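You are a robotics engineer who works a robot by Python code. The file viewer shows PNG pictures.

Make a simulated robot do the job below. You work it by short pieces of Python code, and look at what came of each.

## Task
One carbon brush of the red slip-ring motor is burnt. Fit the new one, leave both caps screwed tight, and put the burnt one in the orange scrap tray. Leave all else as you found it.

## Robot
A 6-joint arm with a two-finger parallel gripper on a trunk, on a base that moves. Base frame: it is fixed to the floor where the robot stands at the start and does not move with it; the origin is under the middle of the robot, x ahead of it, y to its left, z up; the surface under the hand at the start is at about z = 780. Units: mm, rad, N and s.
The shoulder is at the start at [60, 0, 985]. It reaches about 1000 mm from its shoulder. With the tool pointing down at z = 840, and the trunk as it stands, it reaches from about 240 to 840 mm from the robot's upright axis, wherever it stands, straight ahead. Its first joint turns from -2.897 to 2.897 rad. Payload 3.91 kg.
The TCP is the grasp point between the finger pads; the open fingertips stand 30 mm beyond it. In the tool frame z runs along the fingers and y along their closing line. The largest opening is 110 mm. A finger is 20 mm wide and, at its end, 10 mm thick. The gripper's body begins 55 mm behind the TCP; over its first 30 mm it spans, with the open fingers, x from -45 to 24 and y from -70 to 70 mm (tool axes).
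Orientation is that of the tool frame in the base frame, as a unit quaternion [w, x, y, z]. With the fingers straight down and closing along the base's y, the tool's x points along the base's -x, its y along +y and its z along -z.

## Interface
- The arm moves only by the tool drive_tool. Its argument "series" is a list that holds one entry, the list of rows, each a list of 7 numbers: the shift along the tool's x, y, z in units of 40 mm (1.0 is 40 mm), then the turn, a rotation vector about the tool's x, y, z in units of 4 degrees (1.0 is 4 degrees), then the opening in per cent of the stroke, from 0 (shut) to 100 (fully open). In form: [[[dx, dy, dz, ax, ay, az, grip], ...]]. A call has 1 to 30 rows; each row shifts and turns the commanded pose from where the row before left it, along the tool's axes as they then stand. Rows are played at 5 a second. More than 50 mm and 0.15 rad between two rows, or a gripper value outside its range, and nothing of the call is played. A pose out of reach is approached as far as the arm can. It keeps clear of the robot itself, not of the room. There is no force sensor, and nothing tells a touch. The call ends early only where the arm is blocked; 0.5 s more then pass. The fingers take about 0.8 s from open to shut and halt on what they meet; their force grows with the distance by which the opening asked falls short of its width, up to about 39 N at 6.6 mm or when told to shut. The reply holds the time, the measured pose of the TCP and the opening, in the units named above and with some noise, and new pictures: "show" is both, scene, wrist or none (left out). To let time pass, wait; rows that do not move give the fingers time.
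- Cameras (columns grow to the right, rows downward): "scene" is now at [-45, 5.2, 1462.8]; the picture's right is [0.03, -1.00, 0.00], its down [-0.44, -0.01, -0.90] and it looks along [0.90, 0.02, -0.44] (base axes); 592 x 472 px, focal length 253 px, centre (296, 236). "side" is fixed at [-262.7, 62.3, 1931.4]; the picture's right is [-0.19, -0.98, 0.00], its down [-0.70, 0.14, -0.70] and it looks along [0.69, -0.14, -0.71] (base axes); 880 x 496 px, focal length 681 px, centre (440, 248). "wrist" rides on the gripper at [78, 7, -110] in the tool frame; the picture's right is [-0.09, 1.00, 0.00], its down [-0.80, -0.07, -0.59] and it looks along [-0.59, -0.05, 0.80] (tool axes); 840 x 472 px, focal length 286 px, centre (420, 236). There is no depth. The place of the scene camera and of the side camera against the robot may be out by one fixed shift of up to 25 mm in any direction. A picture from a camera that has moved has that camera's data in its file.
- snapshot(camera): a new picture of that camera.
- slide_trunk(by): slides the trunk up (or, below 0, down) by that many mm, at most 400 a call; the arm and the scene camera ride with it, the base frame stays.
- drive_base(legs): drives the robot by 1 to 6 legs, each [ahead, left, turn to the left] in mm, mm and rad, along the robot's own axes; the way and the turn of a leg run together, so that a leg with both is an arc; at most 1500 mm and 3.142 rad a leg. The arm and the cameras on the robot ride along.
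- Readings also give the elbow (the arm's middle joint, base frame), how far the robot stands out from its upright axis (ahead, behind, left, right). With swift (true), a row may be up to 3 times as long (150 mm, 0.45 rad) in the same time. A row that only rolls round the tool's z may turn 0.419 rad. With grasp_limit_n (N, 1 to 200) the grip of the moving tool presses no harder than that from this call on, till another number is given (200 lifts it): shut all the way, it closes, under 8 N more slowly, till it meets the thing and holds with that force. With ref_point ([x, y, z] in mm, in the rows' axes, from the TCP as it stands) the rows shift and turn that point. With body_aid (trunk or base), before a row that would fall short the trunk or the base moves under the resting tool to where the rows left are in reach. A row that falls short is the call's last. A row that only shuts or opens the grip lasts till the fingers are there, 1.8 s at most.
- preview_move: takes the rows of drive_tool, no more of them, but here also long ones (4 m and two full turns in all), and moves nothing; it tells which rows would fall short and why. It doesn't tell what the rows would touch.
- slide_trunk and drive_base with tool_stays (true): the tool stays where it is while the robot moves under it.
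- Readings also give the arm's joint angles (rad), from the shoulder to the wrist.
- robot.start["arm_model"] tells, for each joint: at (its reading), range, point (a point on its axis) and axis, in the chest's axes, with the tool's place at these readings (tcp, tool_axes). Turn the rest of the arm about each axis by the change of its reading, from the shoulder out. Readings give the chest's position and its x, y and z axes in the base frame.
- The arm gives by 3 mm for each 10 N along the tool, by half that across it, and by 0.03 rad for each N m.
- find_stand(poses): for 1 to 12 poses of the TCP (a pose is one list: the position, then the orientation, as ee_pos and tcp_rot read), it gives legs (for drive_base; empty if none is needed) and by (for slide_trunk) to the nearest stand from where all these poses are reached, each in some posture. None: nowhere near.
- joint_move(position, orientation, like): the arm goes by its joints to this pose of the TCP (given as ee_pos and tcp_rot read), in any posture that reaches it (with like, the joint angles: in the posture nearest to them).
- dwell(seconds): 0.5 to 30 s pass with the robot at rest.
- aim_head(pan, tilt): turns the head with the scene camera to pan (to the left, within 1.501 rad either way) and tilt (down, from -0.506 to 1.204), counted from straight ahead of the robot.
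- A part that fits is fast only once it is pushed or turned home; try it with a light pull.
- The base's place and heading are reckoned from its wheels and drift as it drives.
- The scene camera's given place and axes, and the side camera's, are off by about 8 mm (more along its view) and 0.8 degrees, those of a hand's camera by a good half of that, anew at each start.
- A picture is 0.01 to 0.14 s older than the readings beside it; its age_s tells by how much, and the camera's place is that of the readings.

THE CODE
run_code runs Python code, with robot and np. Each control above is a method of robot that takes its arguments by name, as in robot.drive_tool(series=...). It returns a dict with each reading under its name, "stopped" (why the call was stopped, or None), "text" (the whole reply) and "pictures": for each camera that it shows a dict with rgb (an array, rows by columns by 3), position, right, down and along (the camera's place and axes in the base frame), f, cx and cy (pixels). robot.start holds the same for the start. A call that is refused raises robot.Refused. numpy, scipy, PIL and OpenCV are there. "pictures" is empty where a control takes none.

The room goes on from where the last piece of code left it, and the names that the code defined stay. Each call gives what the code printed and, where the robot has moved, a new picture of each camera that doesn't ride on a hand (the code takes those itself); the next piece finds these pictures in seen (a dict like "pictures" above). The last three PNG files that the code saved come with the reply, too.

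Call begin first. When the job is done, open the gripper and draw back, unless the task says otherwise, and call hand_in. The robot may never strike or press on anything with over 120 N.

Request:
begin()

```text
The code runs in /workdir/runs/start0.
time: 0.0
ee_pos: [501.3, 329.0, 1188.9]
tcp_rot: [0.0, 0.0, 1.0, -0.001]
gripper_width: 110.1
joint angles: [-0.757, 0.546, 0.0, 0.841, 0.0, 1.752, 0.757]
elbow: [190.2, 121.3, 1376.1]
trunk travel left (down, up): [-400.0, 140.0]
robot x, y, heading: [-2.3, -1.8, 0.001]
stands out: [551.0, 280.0, 427.0, 280.0]
chest position: [1.5, -0.0, 983.7]
chest axes: [[1.0, 0.0, -0.0008], [0.0, 1.0, -0.0011], [0.0008, 0.0011, 1.0]]
head pan, tilt: [0.028, 0.45]
at 0 s; pictures: scene, side
```

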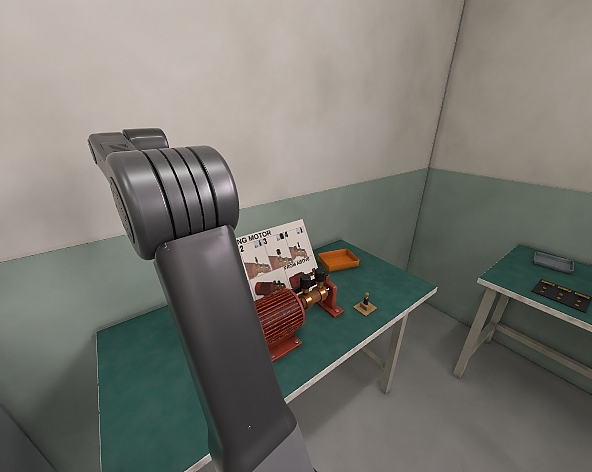

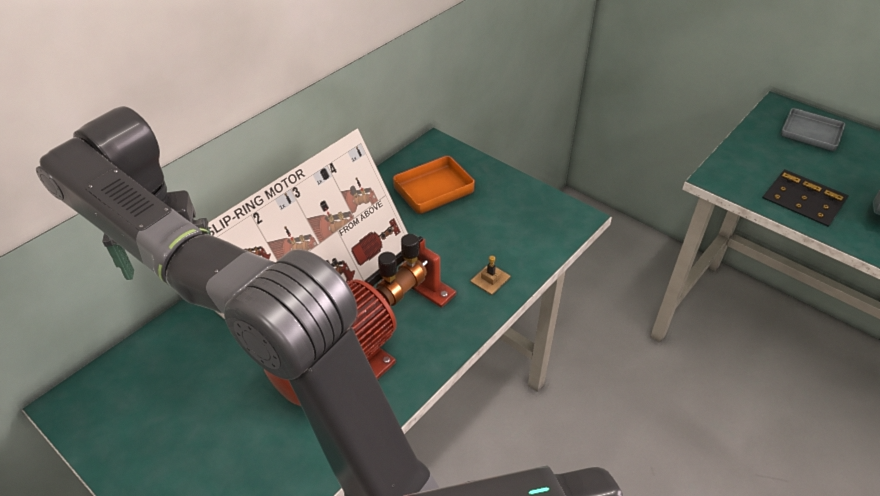

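```python
import numpy as np, cv2
from PIL import Image
print({k:(v if k!='pictures' else list(v.keys())) for k,v in robot.start.items()})
r=robot.snapshot(camera='wrist')
print(r['text'])
for k,p in r['pictures'].items():
    print(k,{a:b for a,b in p.items() if a!='rgb'})
    Image.fromarray(p['rgb']).save('w.png')
p=robot.start['pictures']['side']
Image.fromarray(p['rgb']).crop((190,110,550,380)).resize((1440,1080),Image.LANCZOS).save('s.png')
```

```text
{'stopped': None, 'text': 'time: 0.0\nee_pos: [501.3, 329.0, 1188.9]\ntcp_rot: [0.0, 0.0, 1.0, -0.001]\ngripper_width: 110.1\njoint angles: [-0.757, 0.546, 0.0, 0.841, 0.0, 1.752, 0.757]\nelbow: [190.2, 121.3, 1376.1]\ntrunk travel left (down, up): [-400.0, 140.0]\nrobot x, y, heading: [-2.3, -1.8, 0.001]\nstands out: [551.0, 280.0, 427.0, 280.0]\nchest position: [1.5, -0.0, 983.7]\nchest axes: [[1.0, 0.0, -0.0008], [0.0, 1.0, -0.0011], [0.0008, 0.0011, 1.0]]\nhead pan, tilt: [0.028, 0.45]', 'time': 0.0, 'ee_pos': [501.3, 329.0, 1188.9], 'tcp_rot': [0.0, 0.0, 1.0, -0.001], 'gripper_width': 110.1, 'joint angles': [-0.757, 0.546, 0.0, 0.841, 0.0, 1.752, 0.757], 'elbow': [190.2, 121.3, 1376.1], 'trunk travel left (down, up)': [-400.0, 140.0], 'robot x, y, heading': [-2.3, -1.8, 0.001], 'stands out': [551.0, 280.0, 427.0, 280.0], 'chest position': [1.5, -0.0, 983.7], 'chest axes': [[1.0, 0.0, -0.0008], [0.0, 1.0, -0.0011], [0.0008, 0.0011, 1.0]], 'head pan, tilt': [0.028, 0.45], 'pictures': ['scene', 'wrist', 'side'], 'arm_model': {'at': [-0.75835, 0.54716, 0.0, 0.8416, 0.0, 1.75283, 0.75835], 'range': [[-2.86234, 2.86234], [-1.46608, 2.05949], [0.0, 0.0], [0.03491, 2.6529], [-2.86234, 2.86234], [-2.00713, 2.00713], [-3.00197, 3.00197]], 'point': [[59.3, -0.9, -179.8], [59.2, -1.1, 0.2], [107.8, 44.9, 110.4], [190.3, 122.9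, 393.7], [279.1, 207.0, 365.5], [498.6, 325.3, 410.2], [498.7, 325.4, 340.2]], 'axis': [[0.0008, 0.0011, -1.0], [-0.6877, 0.726, 0.0003], [0.0, 0.0, 0.0], [-0.6877, 0.726, 0.0003], [0.7138, 0.6761, 0.1825], [-0.6877, 0.726, 0.0002], [0.0009, 0.0012, -1.0]], 'slides': [False, False, False, False, False, False, False], 'tcp': [498.8, 325.5, 205.2], 'tool_axes': [[-1.0, 0.0, -0.0009], [0.0, 1.0, 0.0012], [0.0009, 0.0012, -1.0]]}}
taken
wrist {'position': array([ 421.9,  334.3, 1298.1]), 'right': array([ 0.0886,  0.996 , -0.0023]), 'down': array([ 0.8013, -0.07  ,  0.5942]), 'along': array([ 0.5917, -0.0544, -0.8044]), 'f': 286.0, 'cx': 420.0, 'cy': 236.0, 'age_s': 0.028}
at 0 s; pictures: w.png, s.png
```

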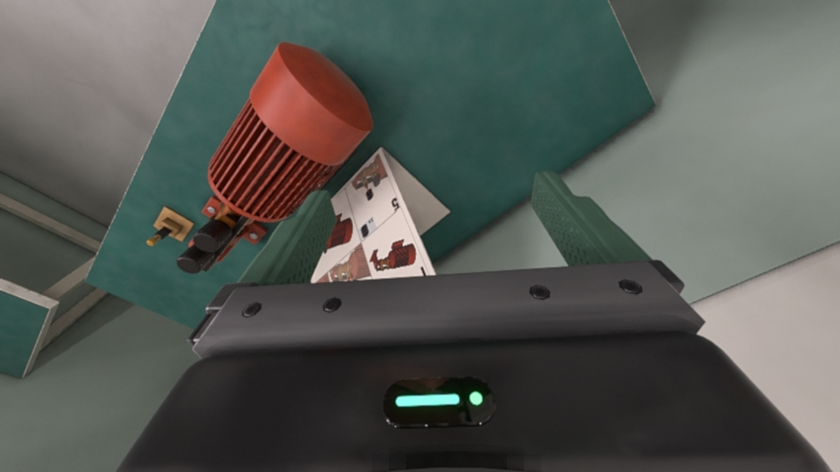

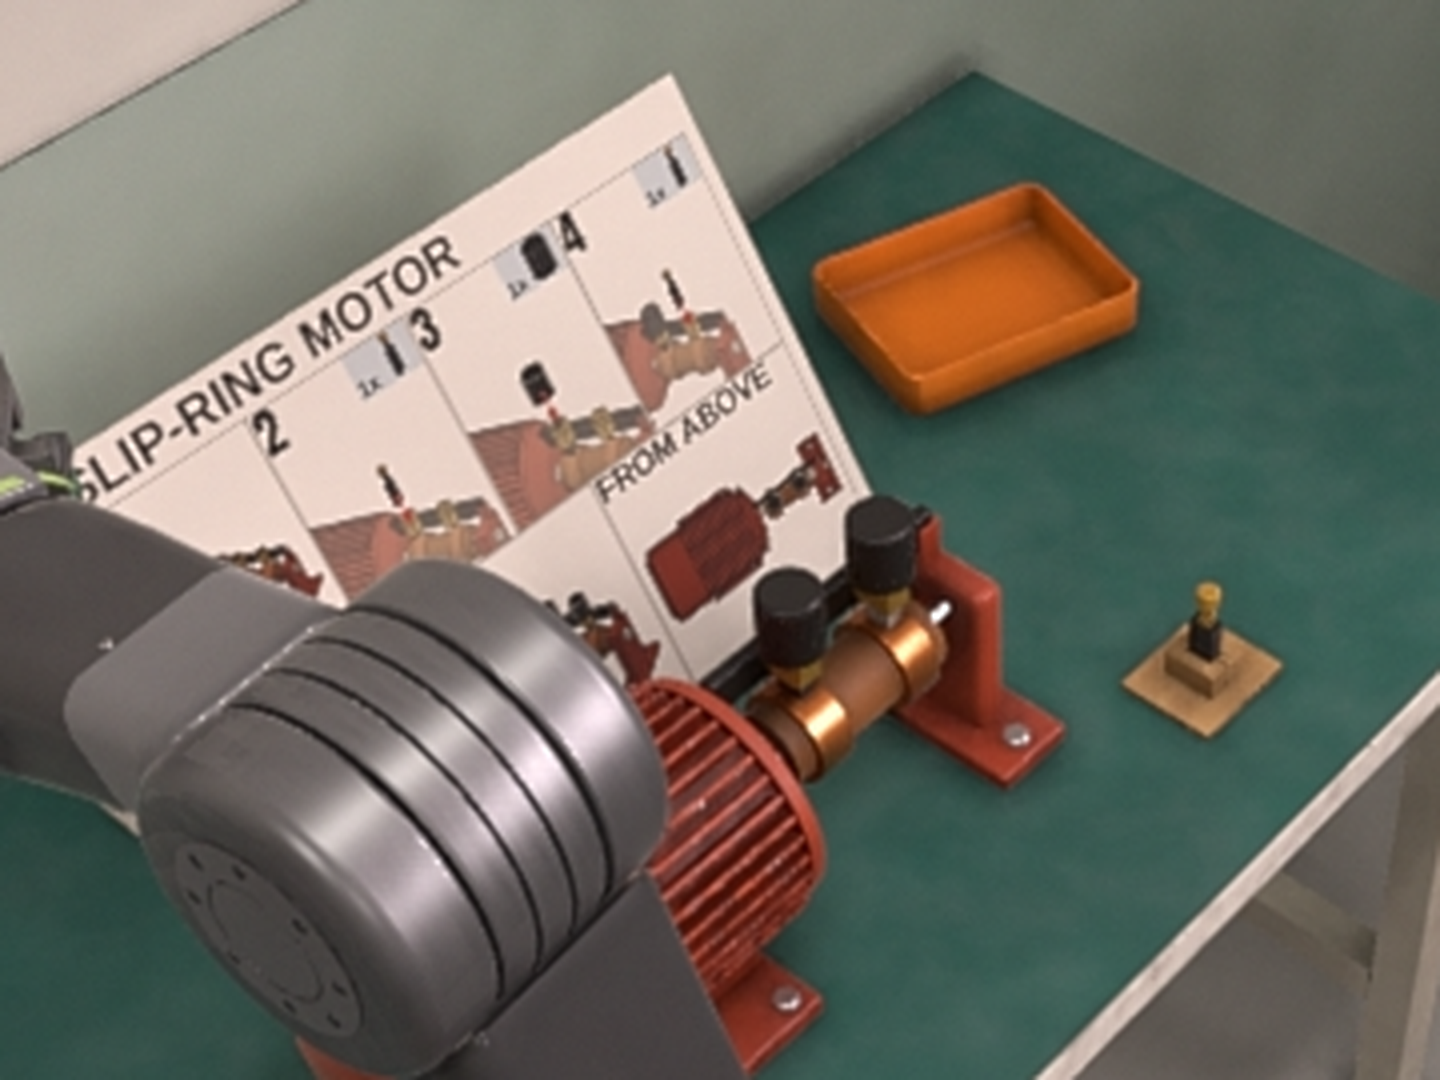

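```python
from scipy.spatial.transform import Rotation as Rot
import time
def ray(p,u,v):
    d=np.array(p['along'])+np.array(p['right'])*(u-p['cx'])/p['f']+np.array(p['down'])*(v-p['cy'])/p['f']
    return np.array(p['position'],float),d/np.linalg.norm(d)
def onz(p,u,v,z):
    o,d=ray(p,u,v); return o+d*(z-o[2])/d[2]
def tri(obs):
    A=np.zeros((3,3));b=np.zeros(3);rs=[]
    for p,u,v in obs:
        o,d=ray(p,u,v);M=np.eye(3)-np.outer(d,d);A+=M;b+=M@o;rs.append((o,M))
    x=np.linalg.solve(A,b)
    return x,[round(float(np.linalg.norm(M@(x-o))),1) for o,M in rs]
def proj(p,X):
    d=np.array(X,float)-p['position'];z=d@p['along']
    return np.array([p['cx']+p['f']*(d@p['right'])/z,p['cy']+p['f']*(d@p['down'])/z])
S=robot.start['pictures']
w0=r['pictures']['wrist']
np.set_printoptions(precision=1,suppress=True)
print('capA',tri([(S['side'],387,259),(w0,206,240)]))
print('capB',tri([(S['side'],410,240),(w0,187,264)]))
print('brush top',tri([(S['side'],492,258),(w0,151,242),(S['scene'],366,294)]))
print('tray',onz(S['side'],434,182,790))
for uv in [(611,219),(435,128),(23,410),(405,430)]: print(onz(S['side'],*uv,780))
print('board', onz(S['side'],407,232,780), onz(w0,382,148,780),onz(w0,450,211,780))
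print('board top', tri([(S['side'],358,128),(S['scene'],302,219)]))
```

```text
capA (array([660.1, -14.3, 959.5]), [8.1, 8.1])
capB (array([702. , -67.8, 961.5]), [7.7, 7.7])
brush top (array([ 733.5, -246.5,  842.1]), [9.1, 7.3, 5.7])
tray [1085.6 -189.7  790. ]
[ 871.4 -595.8  780. ]
[1334.4 -240.4  780. ]
[581.  712.8 780. ]
[395.4  -1.4 780. ]
board [924.2 -91.7 780. ] [596.9 247.6 780. ] [743.  368.3 780. ]
board top (array([1007.3,    1.9, 1038.6]), [5.7, 5.7])
at 0 s; pictures: none, as the robot has not moved
```

```python
st={'last':robot.start,'grip':100.0}
def q2R(q): return Rot.from_quat([q[1],q[2],q[3],q[0]]).as_matrix()
def R2q(R):
    q=Rot.from_matrix(R).as_quat(); return [float(q[3]),float(q[0]),float(q[1]),float(q[2])]
R0=np.array([[-1,0,0],[0,1,0],[0,0,-1.]])
def Rd(yaw,tilt=0,roll=0):
    # yaw: heading (deg) of tool's -x ; tilt: fingers lean toward heading
    return Rot.from_euler('z',yaw,degrees=True).as_matrix()@Rot.from_euler('y',-tilt,degrees=True).as_matrix()@R0@Rot.from_euler('z',roll,degrees=True).as_matrix()
def pose():
    l=st['last']; return np.array(l['ee_pos'],float),q2R(l['tcp_rot'])
def yaw_of(R): return float(np.degrees(np.arctan2(-R[0,1],R[1,1])))
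def rep(r):
    R=q2R(r['tcp_rot'])
    print('t',r['time'],'pos',r['ee_pos'],'yaw %.1f'%yaw_of(R),'zaxis',np.round(R[:,2],3).tolist(),'w',r['gripper_width'],'J',r['joint angles'],'STOP:'+str(r['stopped']) if r['stopped'] else '')
st['cp'],st['cR']=pose()
def mkrows(p0,Ra,p1,Rb,g,step=40,astep=7.5,nmin=1):
    rv=Rot.from_matrix(Ra.T@Rb).as_rotvec()
    n=max(nmin,int(np.ceil(np.linalg.norm(p1-p0)/step)),int(np.ceil(np.degrees(np.linalg.norm(rv))/astep)))
    rows=[];R=Ra.copy()
    for i in range(n):
        d=R.T@((p1-p0)/n)/40
        a=np.degrees(rv/n)/4
        rows.append([float(x) for x in (*d,*a,g)])
        R=R@Rot.from_rotvec(rv/n).as_matrix()
    return rows
def play(rows,quiet=False,**kw):
    for i in range(0,len(rows),30):
        r=robot.drive_tool(series=[rows[i:i+30]],**kw); st['last']=r
        if r['stopped']:
            print(r['text']); st['cp'],st['cR']=pose(); break
    if not quiet: rep(r)
    return r
def move(p=None,R=None,g=None,step=40,astep=7.5,nmin=1,frm='meas',quiet=False,**kw):
    if frm=='meas': p0,Ra=pose()
    else: p0,Ra=st['cp'],st['cR']
    p=p0 if p is None else np.array(p,float); R=Ra if R is None else R
    if g is not None: st['grip']=float(g)
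    rows=mkrows(p0,Ra,p,R,st['grip'],step,astep,nmin)
    st['cp'],st['cR']=p,R
    return play(rows,quiet,**kw)
def prev(p,R):
    p0,Ra=pose()
    r=robot.preview_move(series=[mkrows(p0,Ra,np.array(p,float),R,st['grip'])[:30]]); print(r['text'])
def snap(cam='wrist',name=None,rot=False):
    p=robot.snapshot(camera=cam)['pictures'][cam]
    if name:
        im=Image.fromarray(p['rgb'])
        if rot: im=im.rotate(180)
        im.save(name)
    return p
def crop(p,box,s,name,rot=False):
    im=Image.fromarray(p['rgb']).crop(box).resize((int((box[2]-box[0])*s),int((box[3]-box[1])*s)),Image.BICUBIC)
    if rot: im=im.rotate(180)
    im.save(name)
prev([640,20,1170],Rd(38,35))
```

```text
every row is in reach
at 0 s; pictures: scene, side
```

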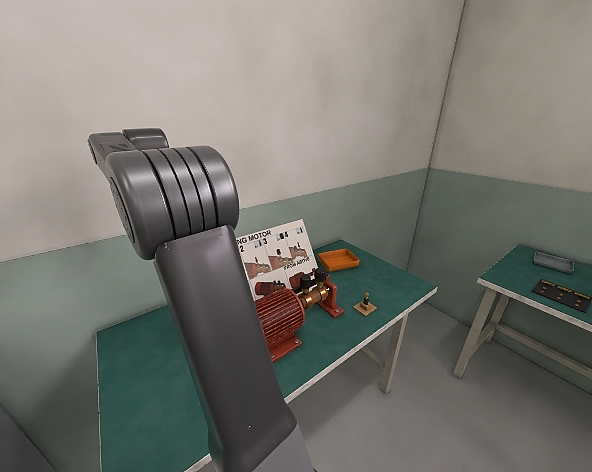

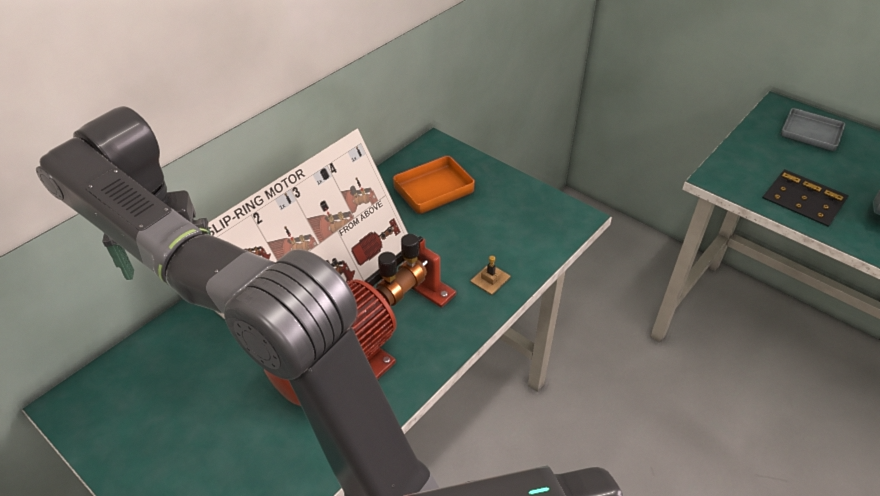

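```python
move([690,30,1130],Rd(38,30))
w1=snap('wrist'); crop(w1,(0,0,840,472),2,'w.png',True)
```

```text
t 3.0 pos [689.1, 27.7, 1127.8] yaw 38.0 zaxis [0.393, 0.313, -0.865] w 110.1 J [-0.047, 0.557, 0.0, 1.007, 0.326, 1.159, -0.684]
at 3 s; pictures: scene, side, w.png
```

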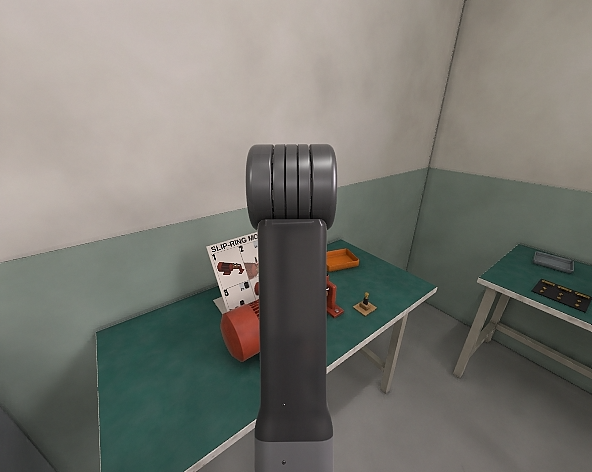

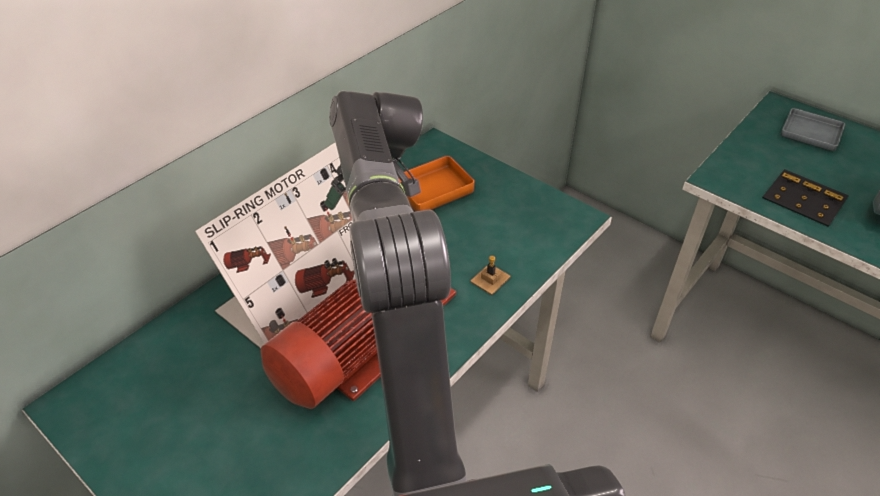

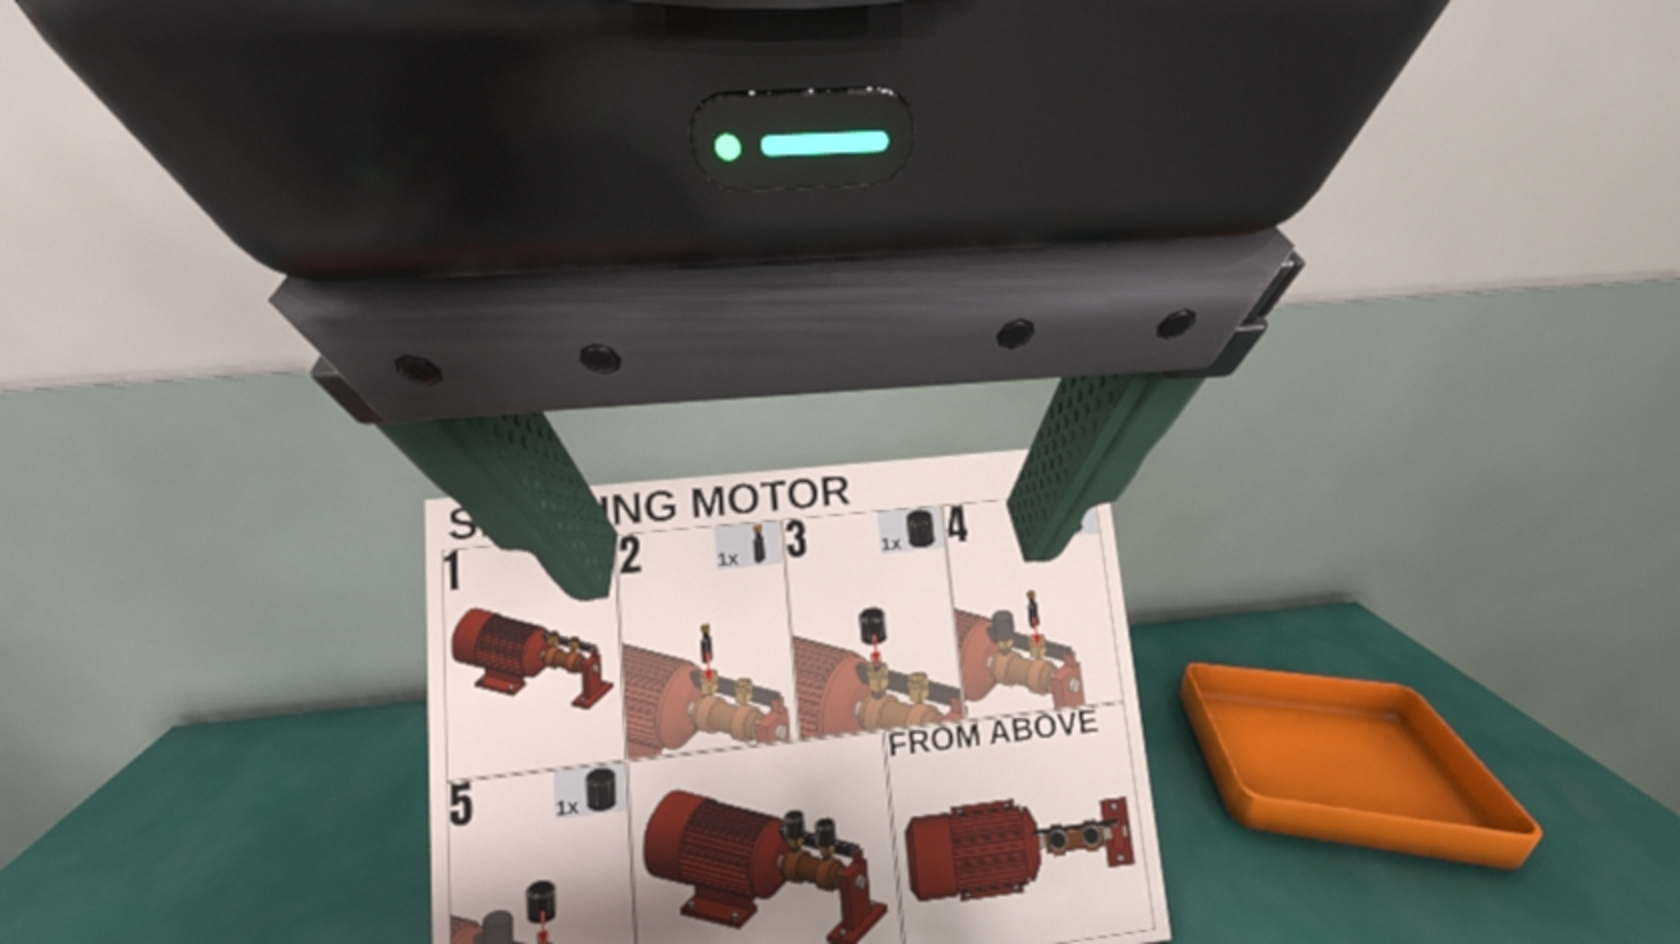

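```python
crop(w1,(250,0,650,250),4,'b.png',True)
move([620,-90,1060],Rd(38,5))
w2=snap('wrist'); crop(w2,(0,0,840,472),2,'w.png',True)
```

```text
t 4.3 pos [619.5, -90.0, 1064.2] yaw 38.2 zaxis [0.064, 0.052, -0.997] w 110.1 J [0.065, 0.593, 0.0, 1.108, 0.056, 1.375, -0.74]
at 4 s; pictures: scene, side, b.png, w.png
```

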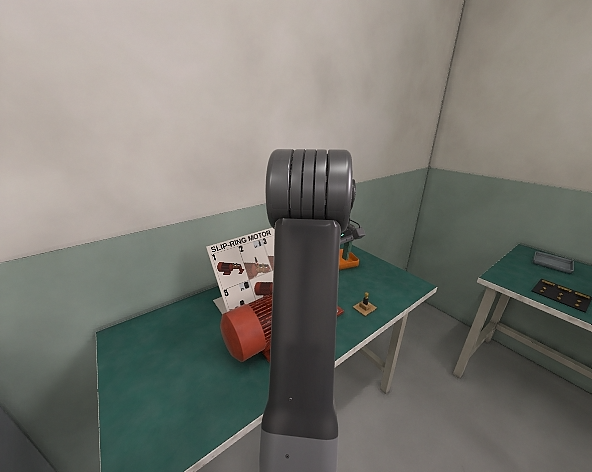

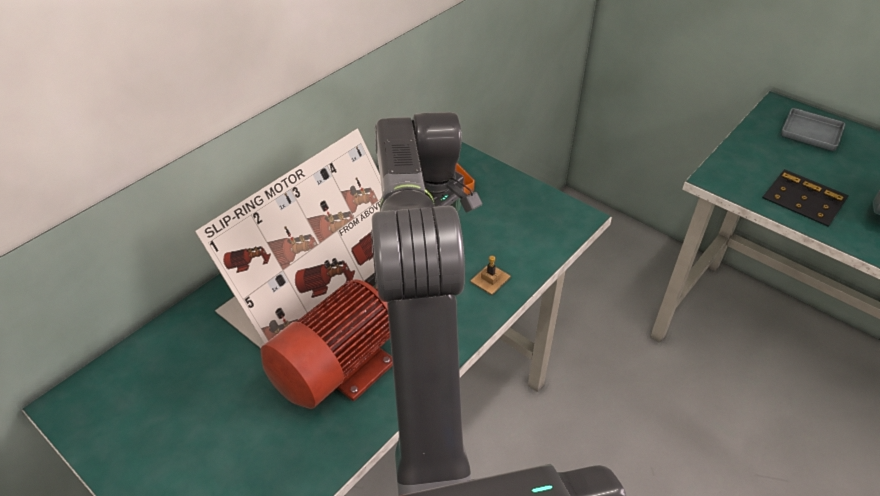

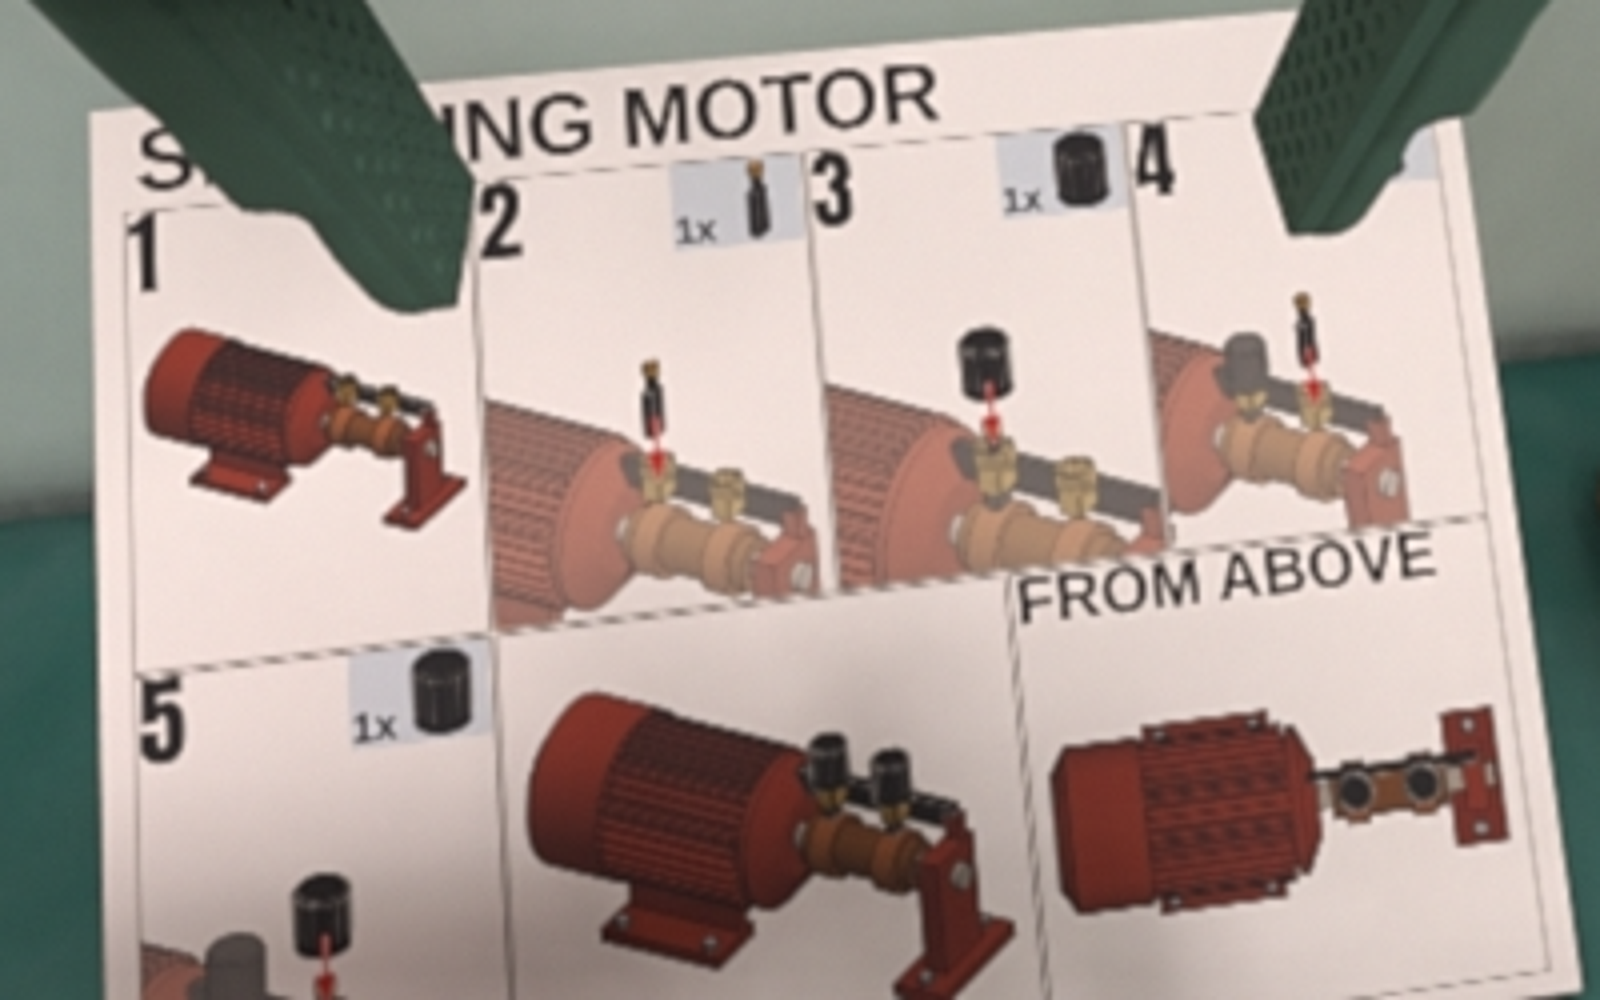

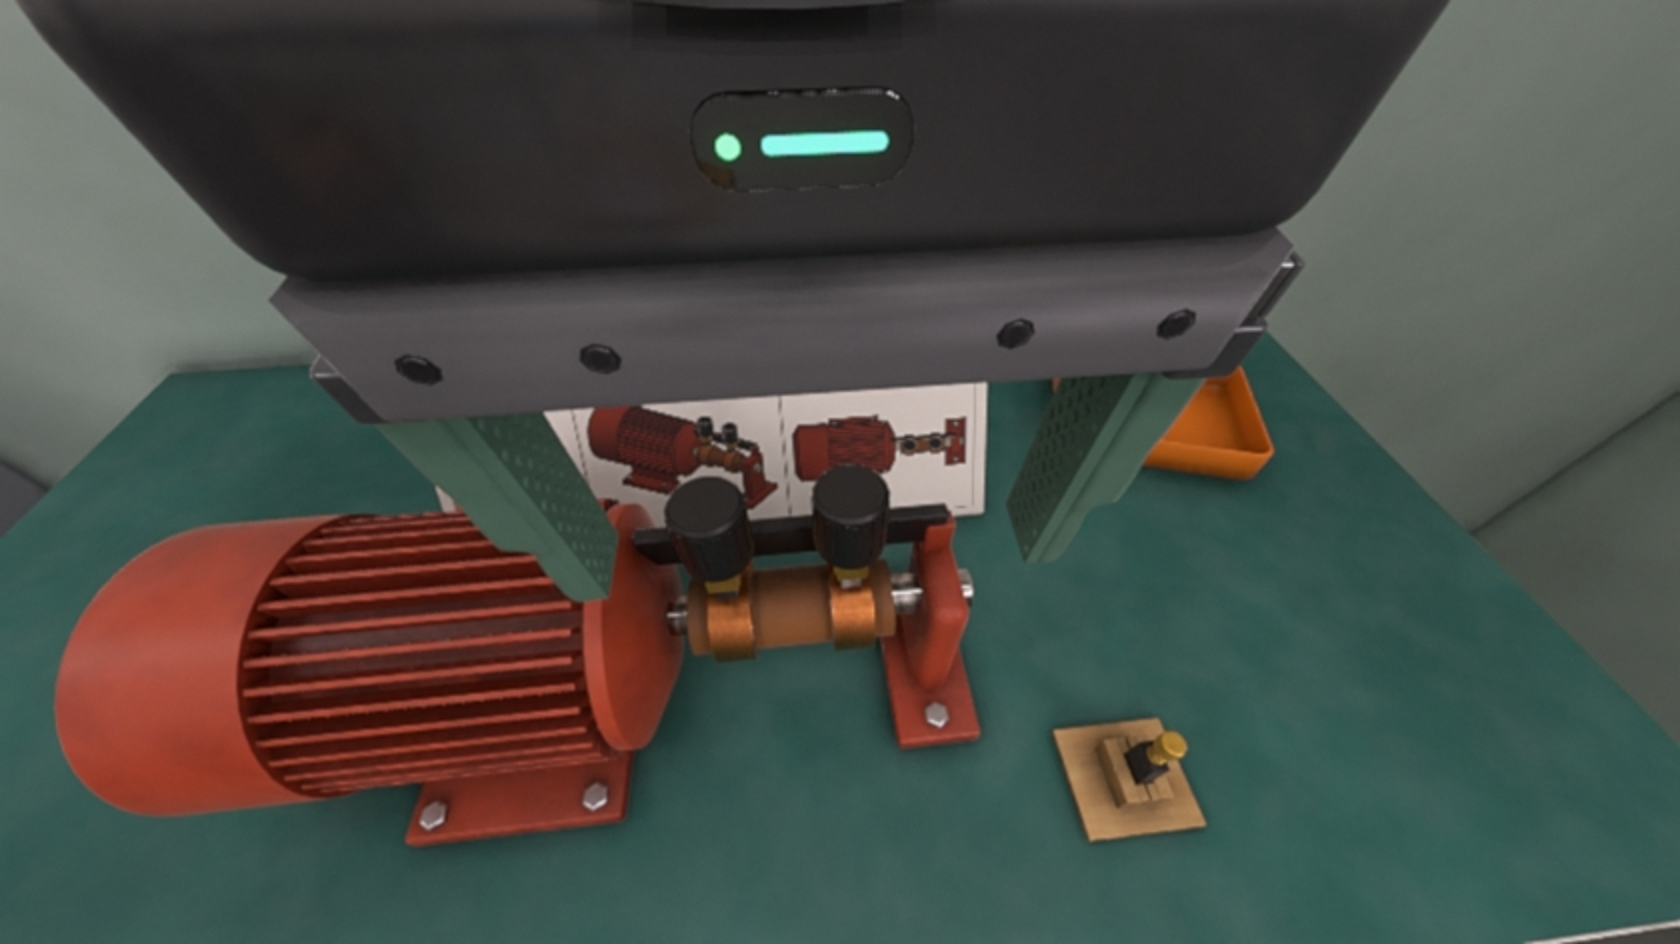

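```python
def un(u,v,s=2,box=(0,0,840,472)):
    # coords in 180-rotated crop -> original pixel coords
    return box[2]-u/s, box[3]-v/s
crop(w2,(360,120,540,250),8,'a.png',True)
crop(w0,(130,180,290,290),8,'b.png')
print(tri([(w2,*un(706,505)),(w0,205,242)]))
print(tri([(w2,*un(850,492)),(w0,187,265)]))
print(tri([(w2,*un(1172,744)),(w0,151,242)]))
print(tri([(w2,*un(595,795)),(w0,211,210)]))
```

```text
(array([646.4,  -1.6, 967.5]), [1.9, 1.9])
(array([686.4, -52. , 968.7]), [1.7, 1.7])
(array([ 719.7, -232.9,  846. ]), [2.4, 2.4])
(array([576.7, -13.7, 926.3]), [42.9, 42.9])
at 4 s; pictures: a.png, b.png
```

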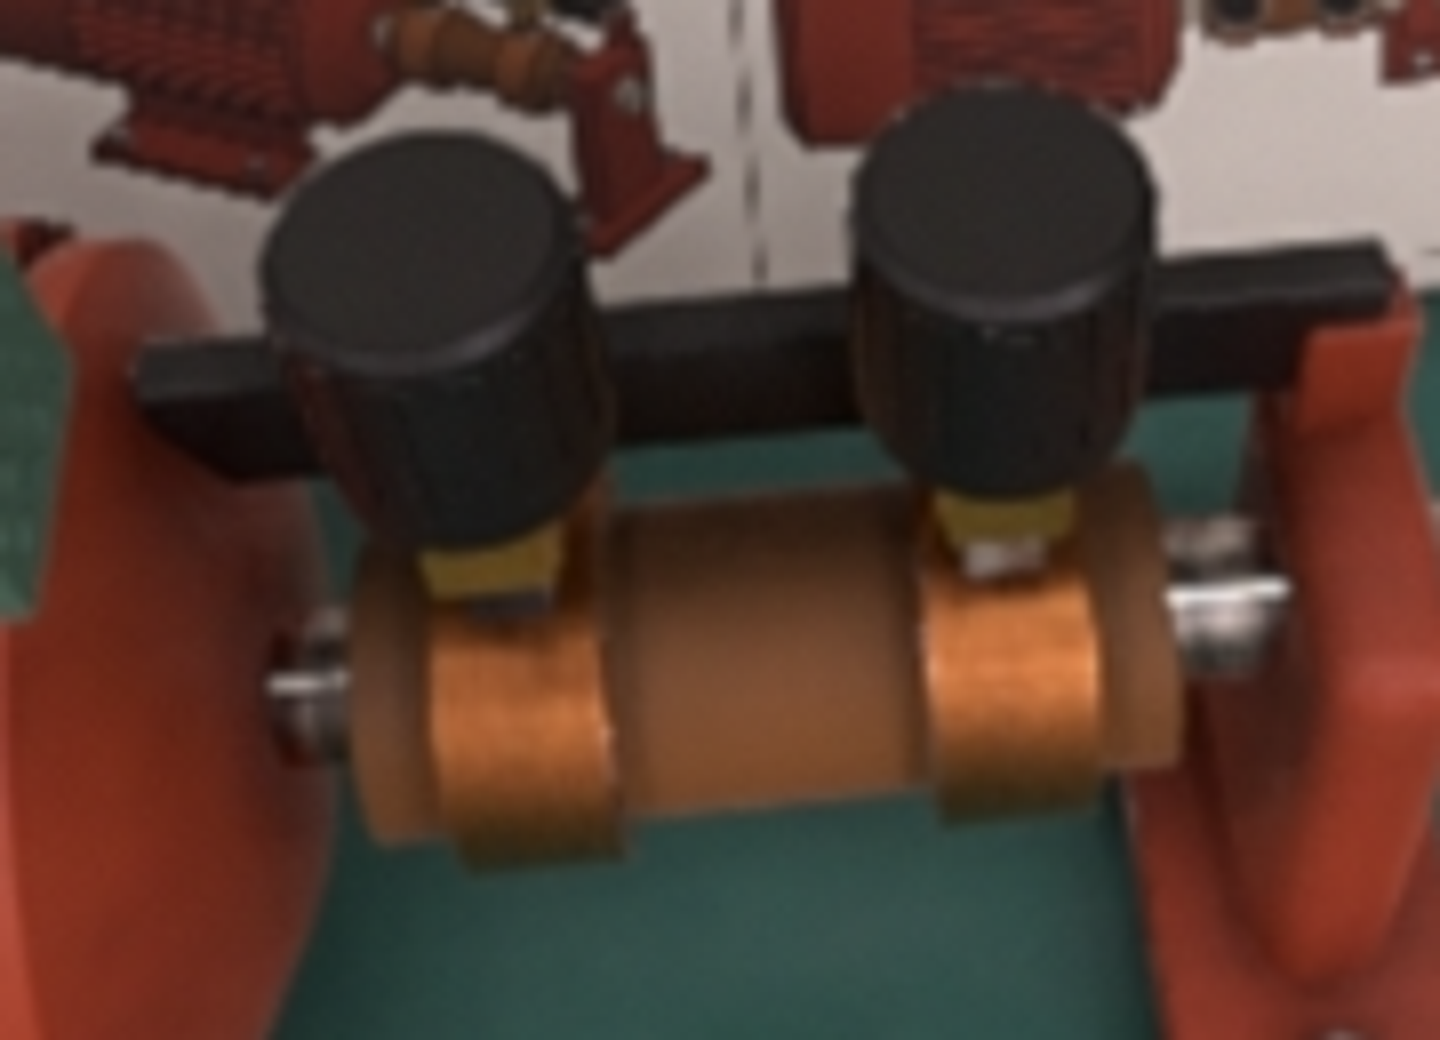

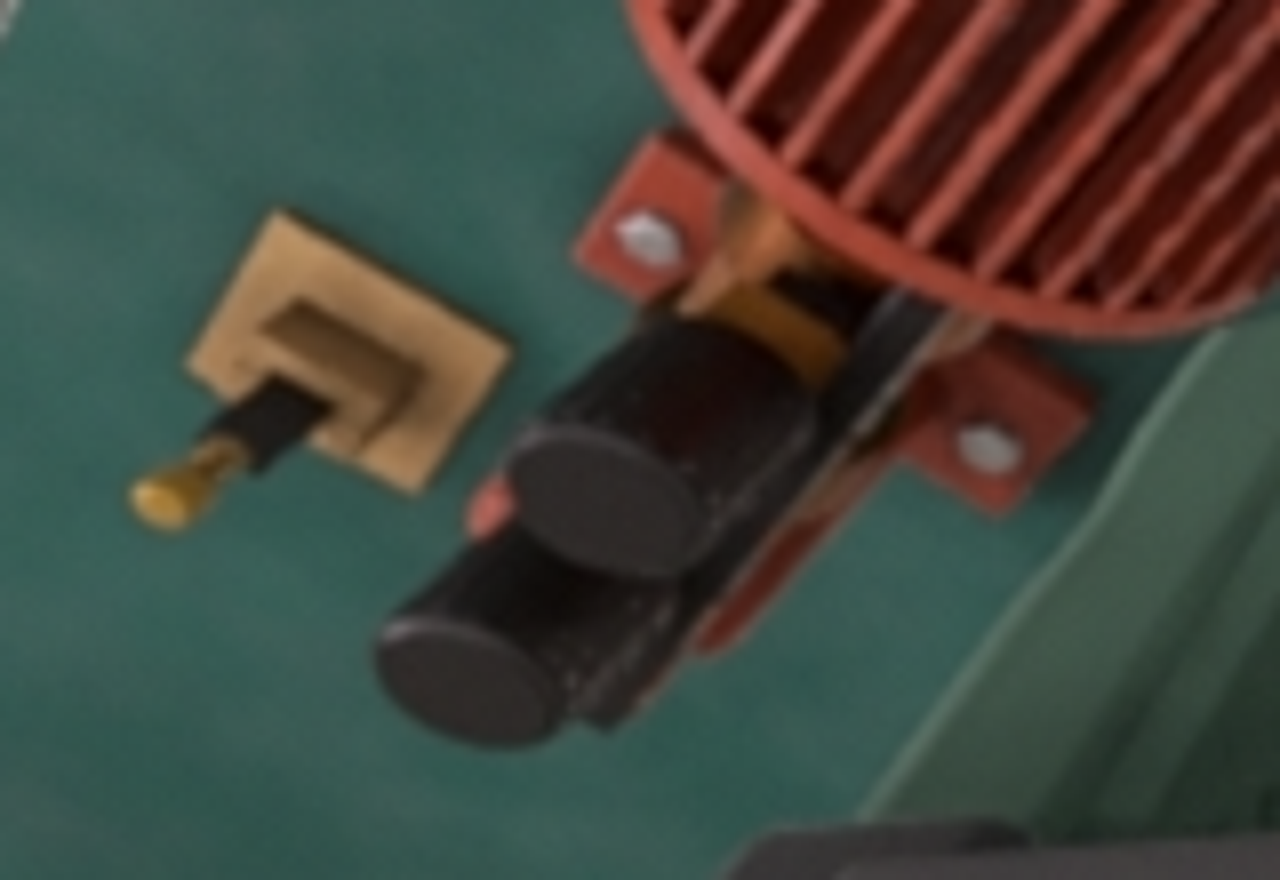

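```python
fw=np.array([np.cos(np.radians(38.3)),np.sin(np.radians(38.3)),0]); lf=np.array([-fw[1],fw[0],0]); up=np.array([0,0,1.])
M=np.array([666,-27,0.])
p=M-85*fw-15*lf+up*955
prev(p,Rd(38.3,30))
move(M-100*fw-15*lf+up*1040,Rd(38.3,30))
move(p,Rd(38.3,30),step=25)
w3=snap('wrist'); crop(w3,(0,0,840,472),2,'w.png',True)
c=proj(w3,M+up*915).astype(int); crop(w3,(c[0]-90,c[1]-70,c[0]+90,c[1]+70),8,'a.png',True)
```

```text
every row is in reach
t 5.5 pos [596.7, -100.7, 1040.0] yaw 37.9 zaxis [0.4, 0.305, -0.865] w 110.1 J [0.225, 0.476, 0.0, 1.365, 0.478, 0.997, -1.091] 
t 6.8 pos [609.7, -89.1, 953.0] yaw 38.5 zaxis [0.388, 0.307, -0.869] w 110.1 J [0.202, 0.606, 0.0, 1.428, 0.541, 0.833, -1.189]
at 7 s; pictures: scene, side, w.png, a.png
```

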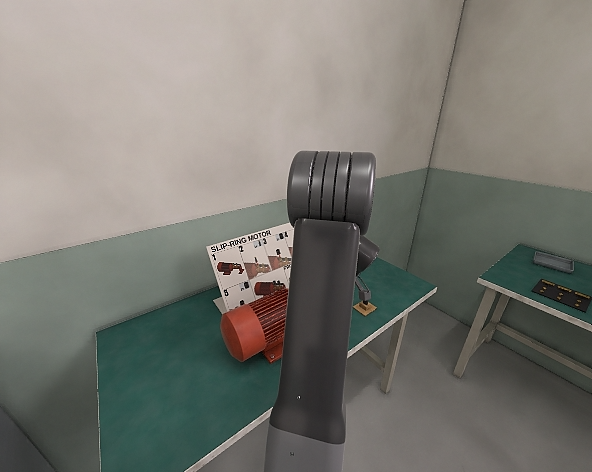

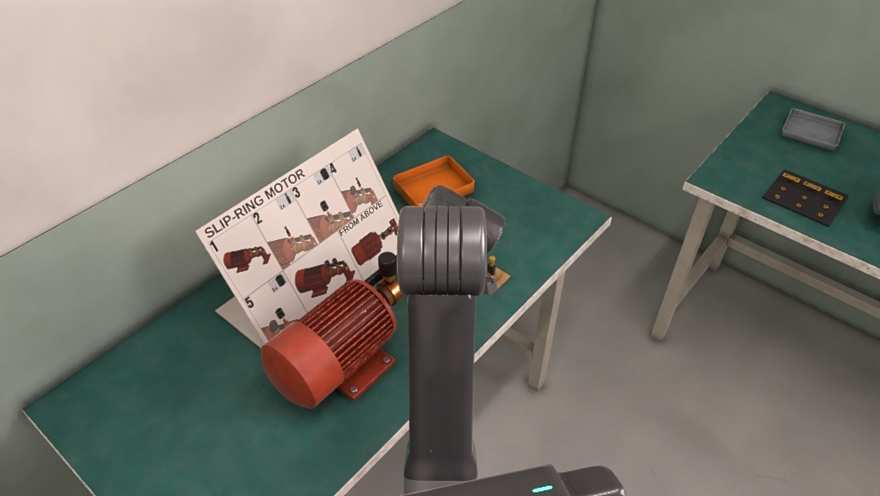

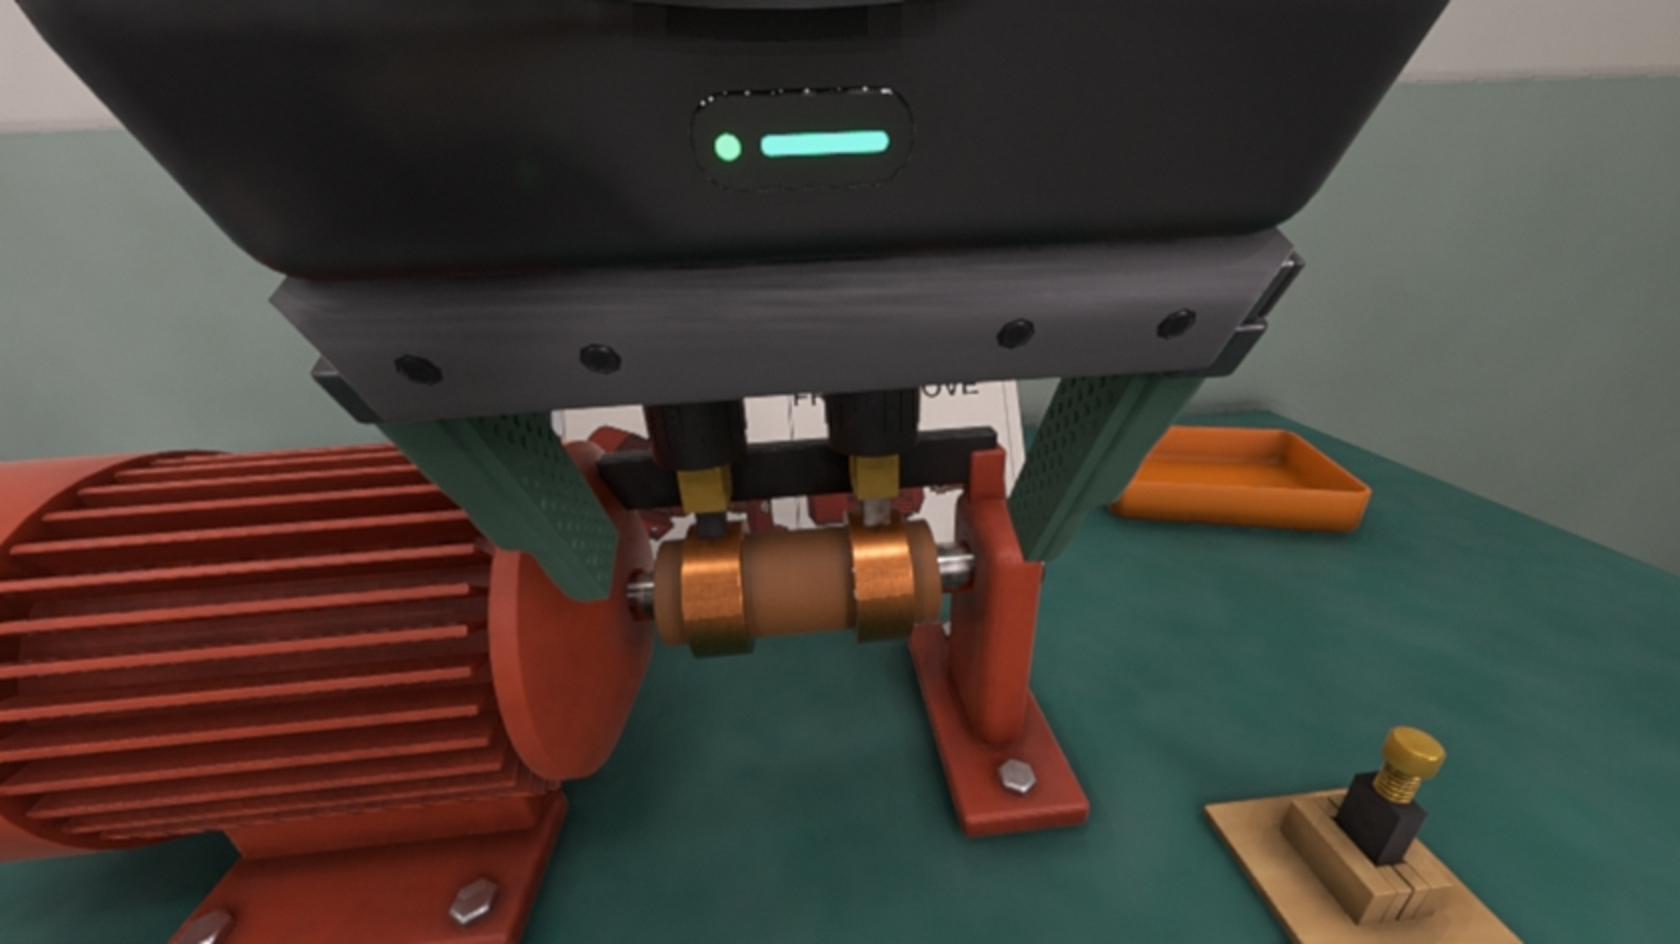

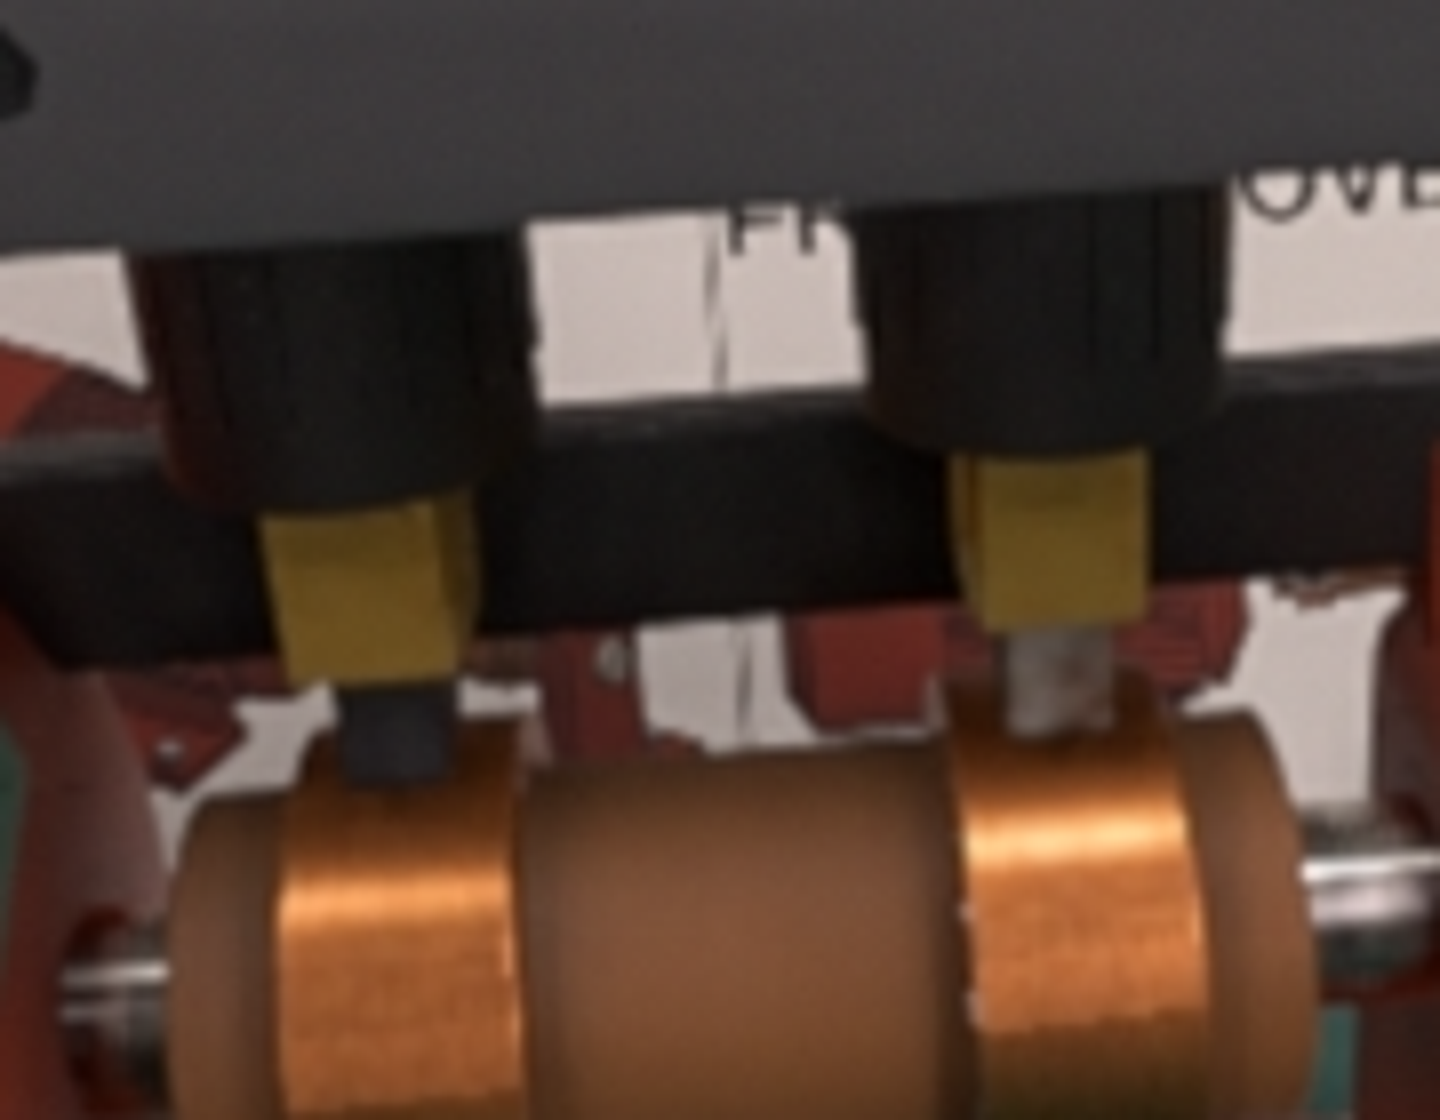

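```python
np.set_printoptions(precision=2,suppress=True)
def settle(n=3):
    ps=[];Rs=[]
    for i in range(n):
        r=robot.dwell(seconds=0.5); ps.append(r['ee_pos']); Rs.append(q2R(r['tcp_rot']))
    st['last']=dict(r); R=Rot.from_matrix(np.array(Rs)).mean().as_matrix()
    st['last']['ee_pos']=np.mean(ps,0).round(2).tolist(); st['last']['tcp_rot']=R2q(R)
    return np.array(ps),R
ps,R=settle(5); print(ps)
for i in range(3):
    q=snap(); print(q['position'],q['along']*100)
w3=q
move(M-100*fw-15*lf+up*1040,Rd(38.3,20))
B=np.array([686.4,-52,0.])
move(B+up*1030,Rd(38.3))
ps,R=settle(3); print(ps, R)
q=snap(); crop(q,(0,0,840,472),2,'w.png',True)
```

```text
[[610.1 -89.3 953.2]
 [610.1 -89.3 953.2]
 [610.1 -89.3 953.2]
 [610.1 -89.3 953.2]
 [610.1 -89.3 953.2]]
[ 509.1 -161.6 1009. ] [ 74.72  52.71 -40.49]
[ 509.1 -161.6 1009. ] [ 74.72  52.71 -40.49]
[ 509.1 -161.6 1009. ] [ 74.72  52.71 -40.49]
t 10.4 pos [594.2, -102.8, 1039.7] yaw 38.4 zaxis [0.273, 0.216, -0.937] w 110.1 J [0.175, 0.501, 0.0, 1.314, 0.295, 1.103, -0.948] 
t 11.5 pos [686.0, -51.7, 1029.0] yaw 37.9 zaxis [-0.005, 0.002, -1.0] w 110.1 J [-0.021, 0.794, 0.0, 0.88, 0.003, 1.471, -0.641] 
[[ 685.8  -51.7 1028.6]
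 [ 685.8  -51.7 1028.6]
 [ 685.8  -51.7 1028.7]] [[-0.79 -0.61 -0.  ]
 [-0.61  0.79  0.01]
 [-0.    0.01 -1.  ]]
at 13 s; pictures: scene, side, w.png
```

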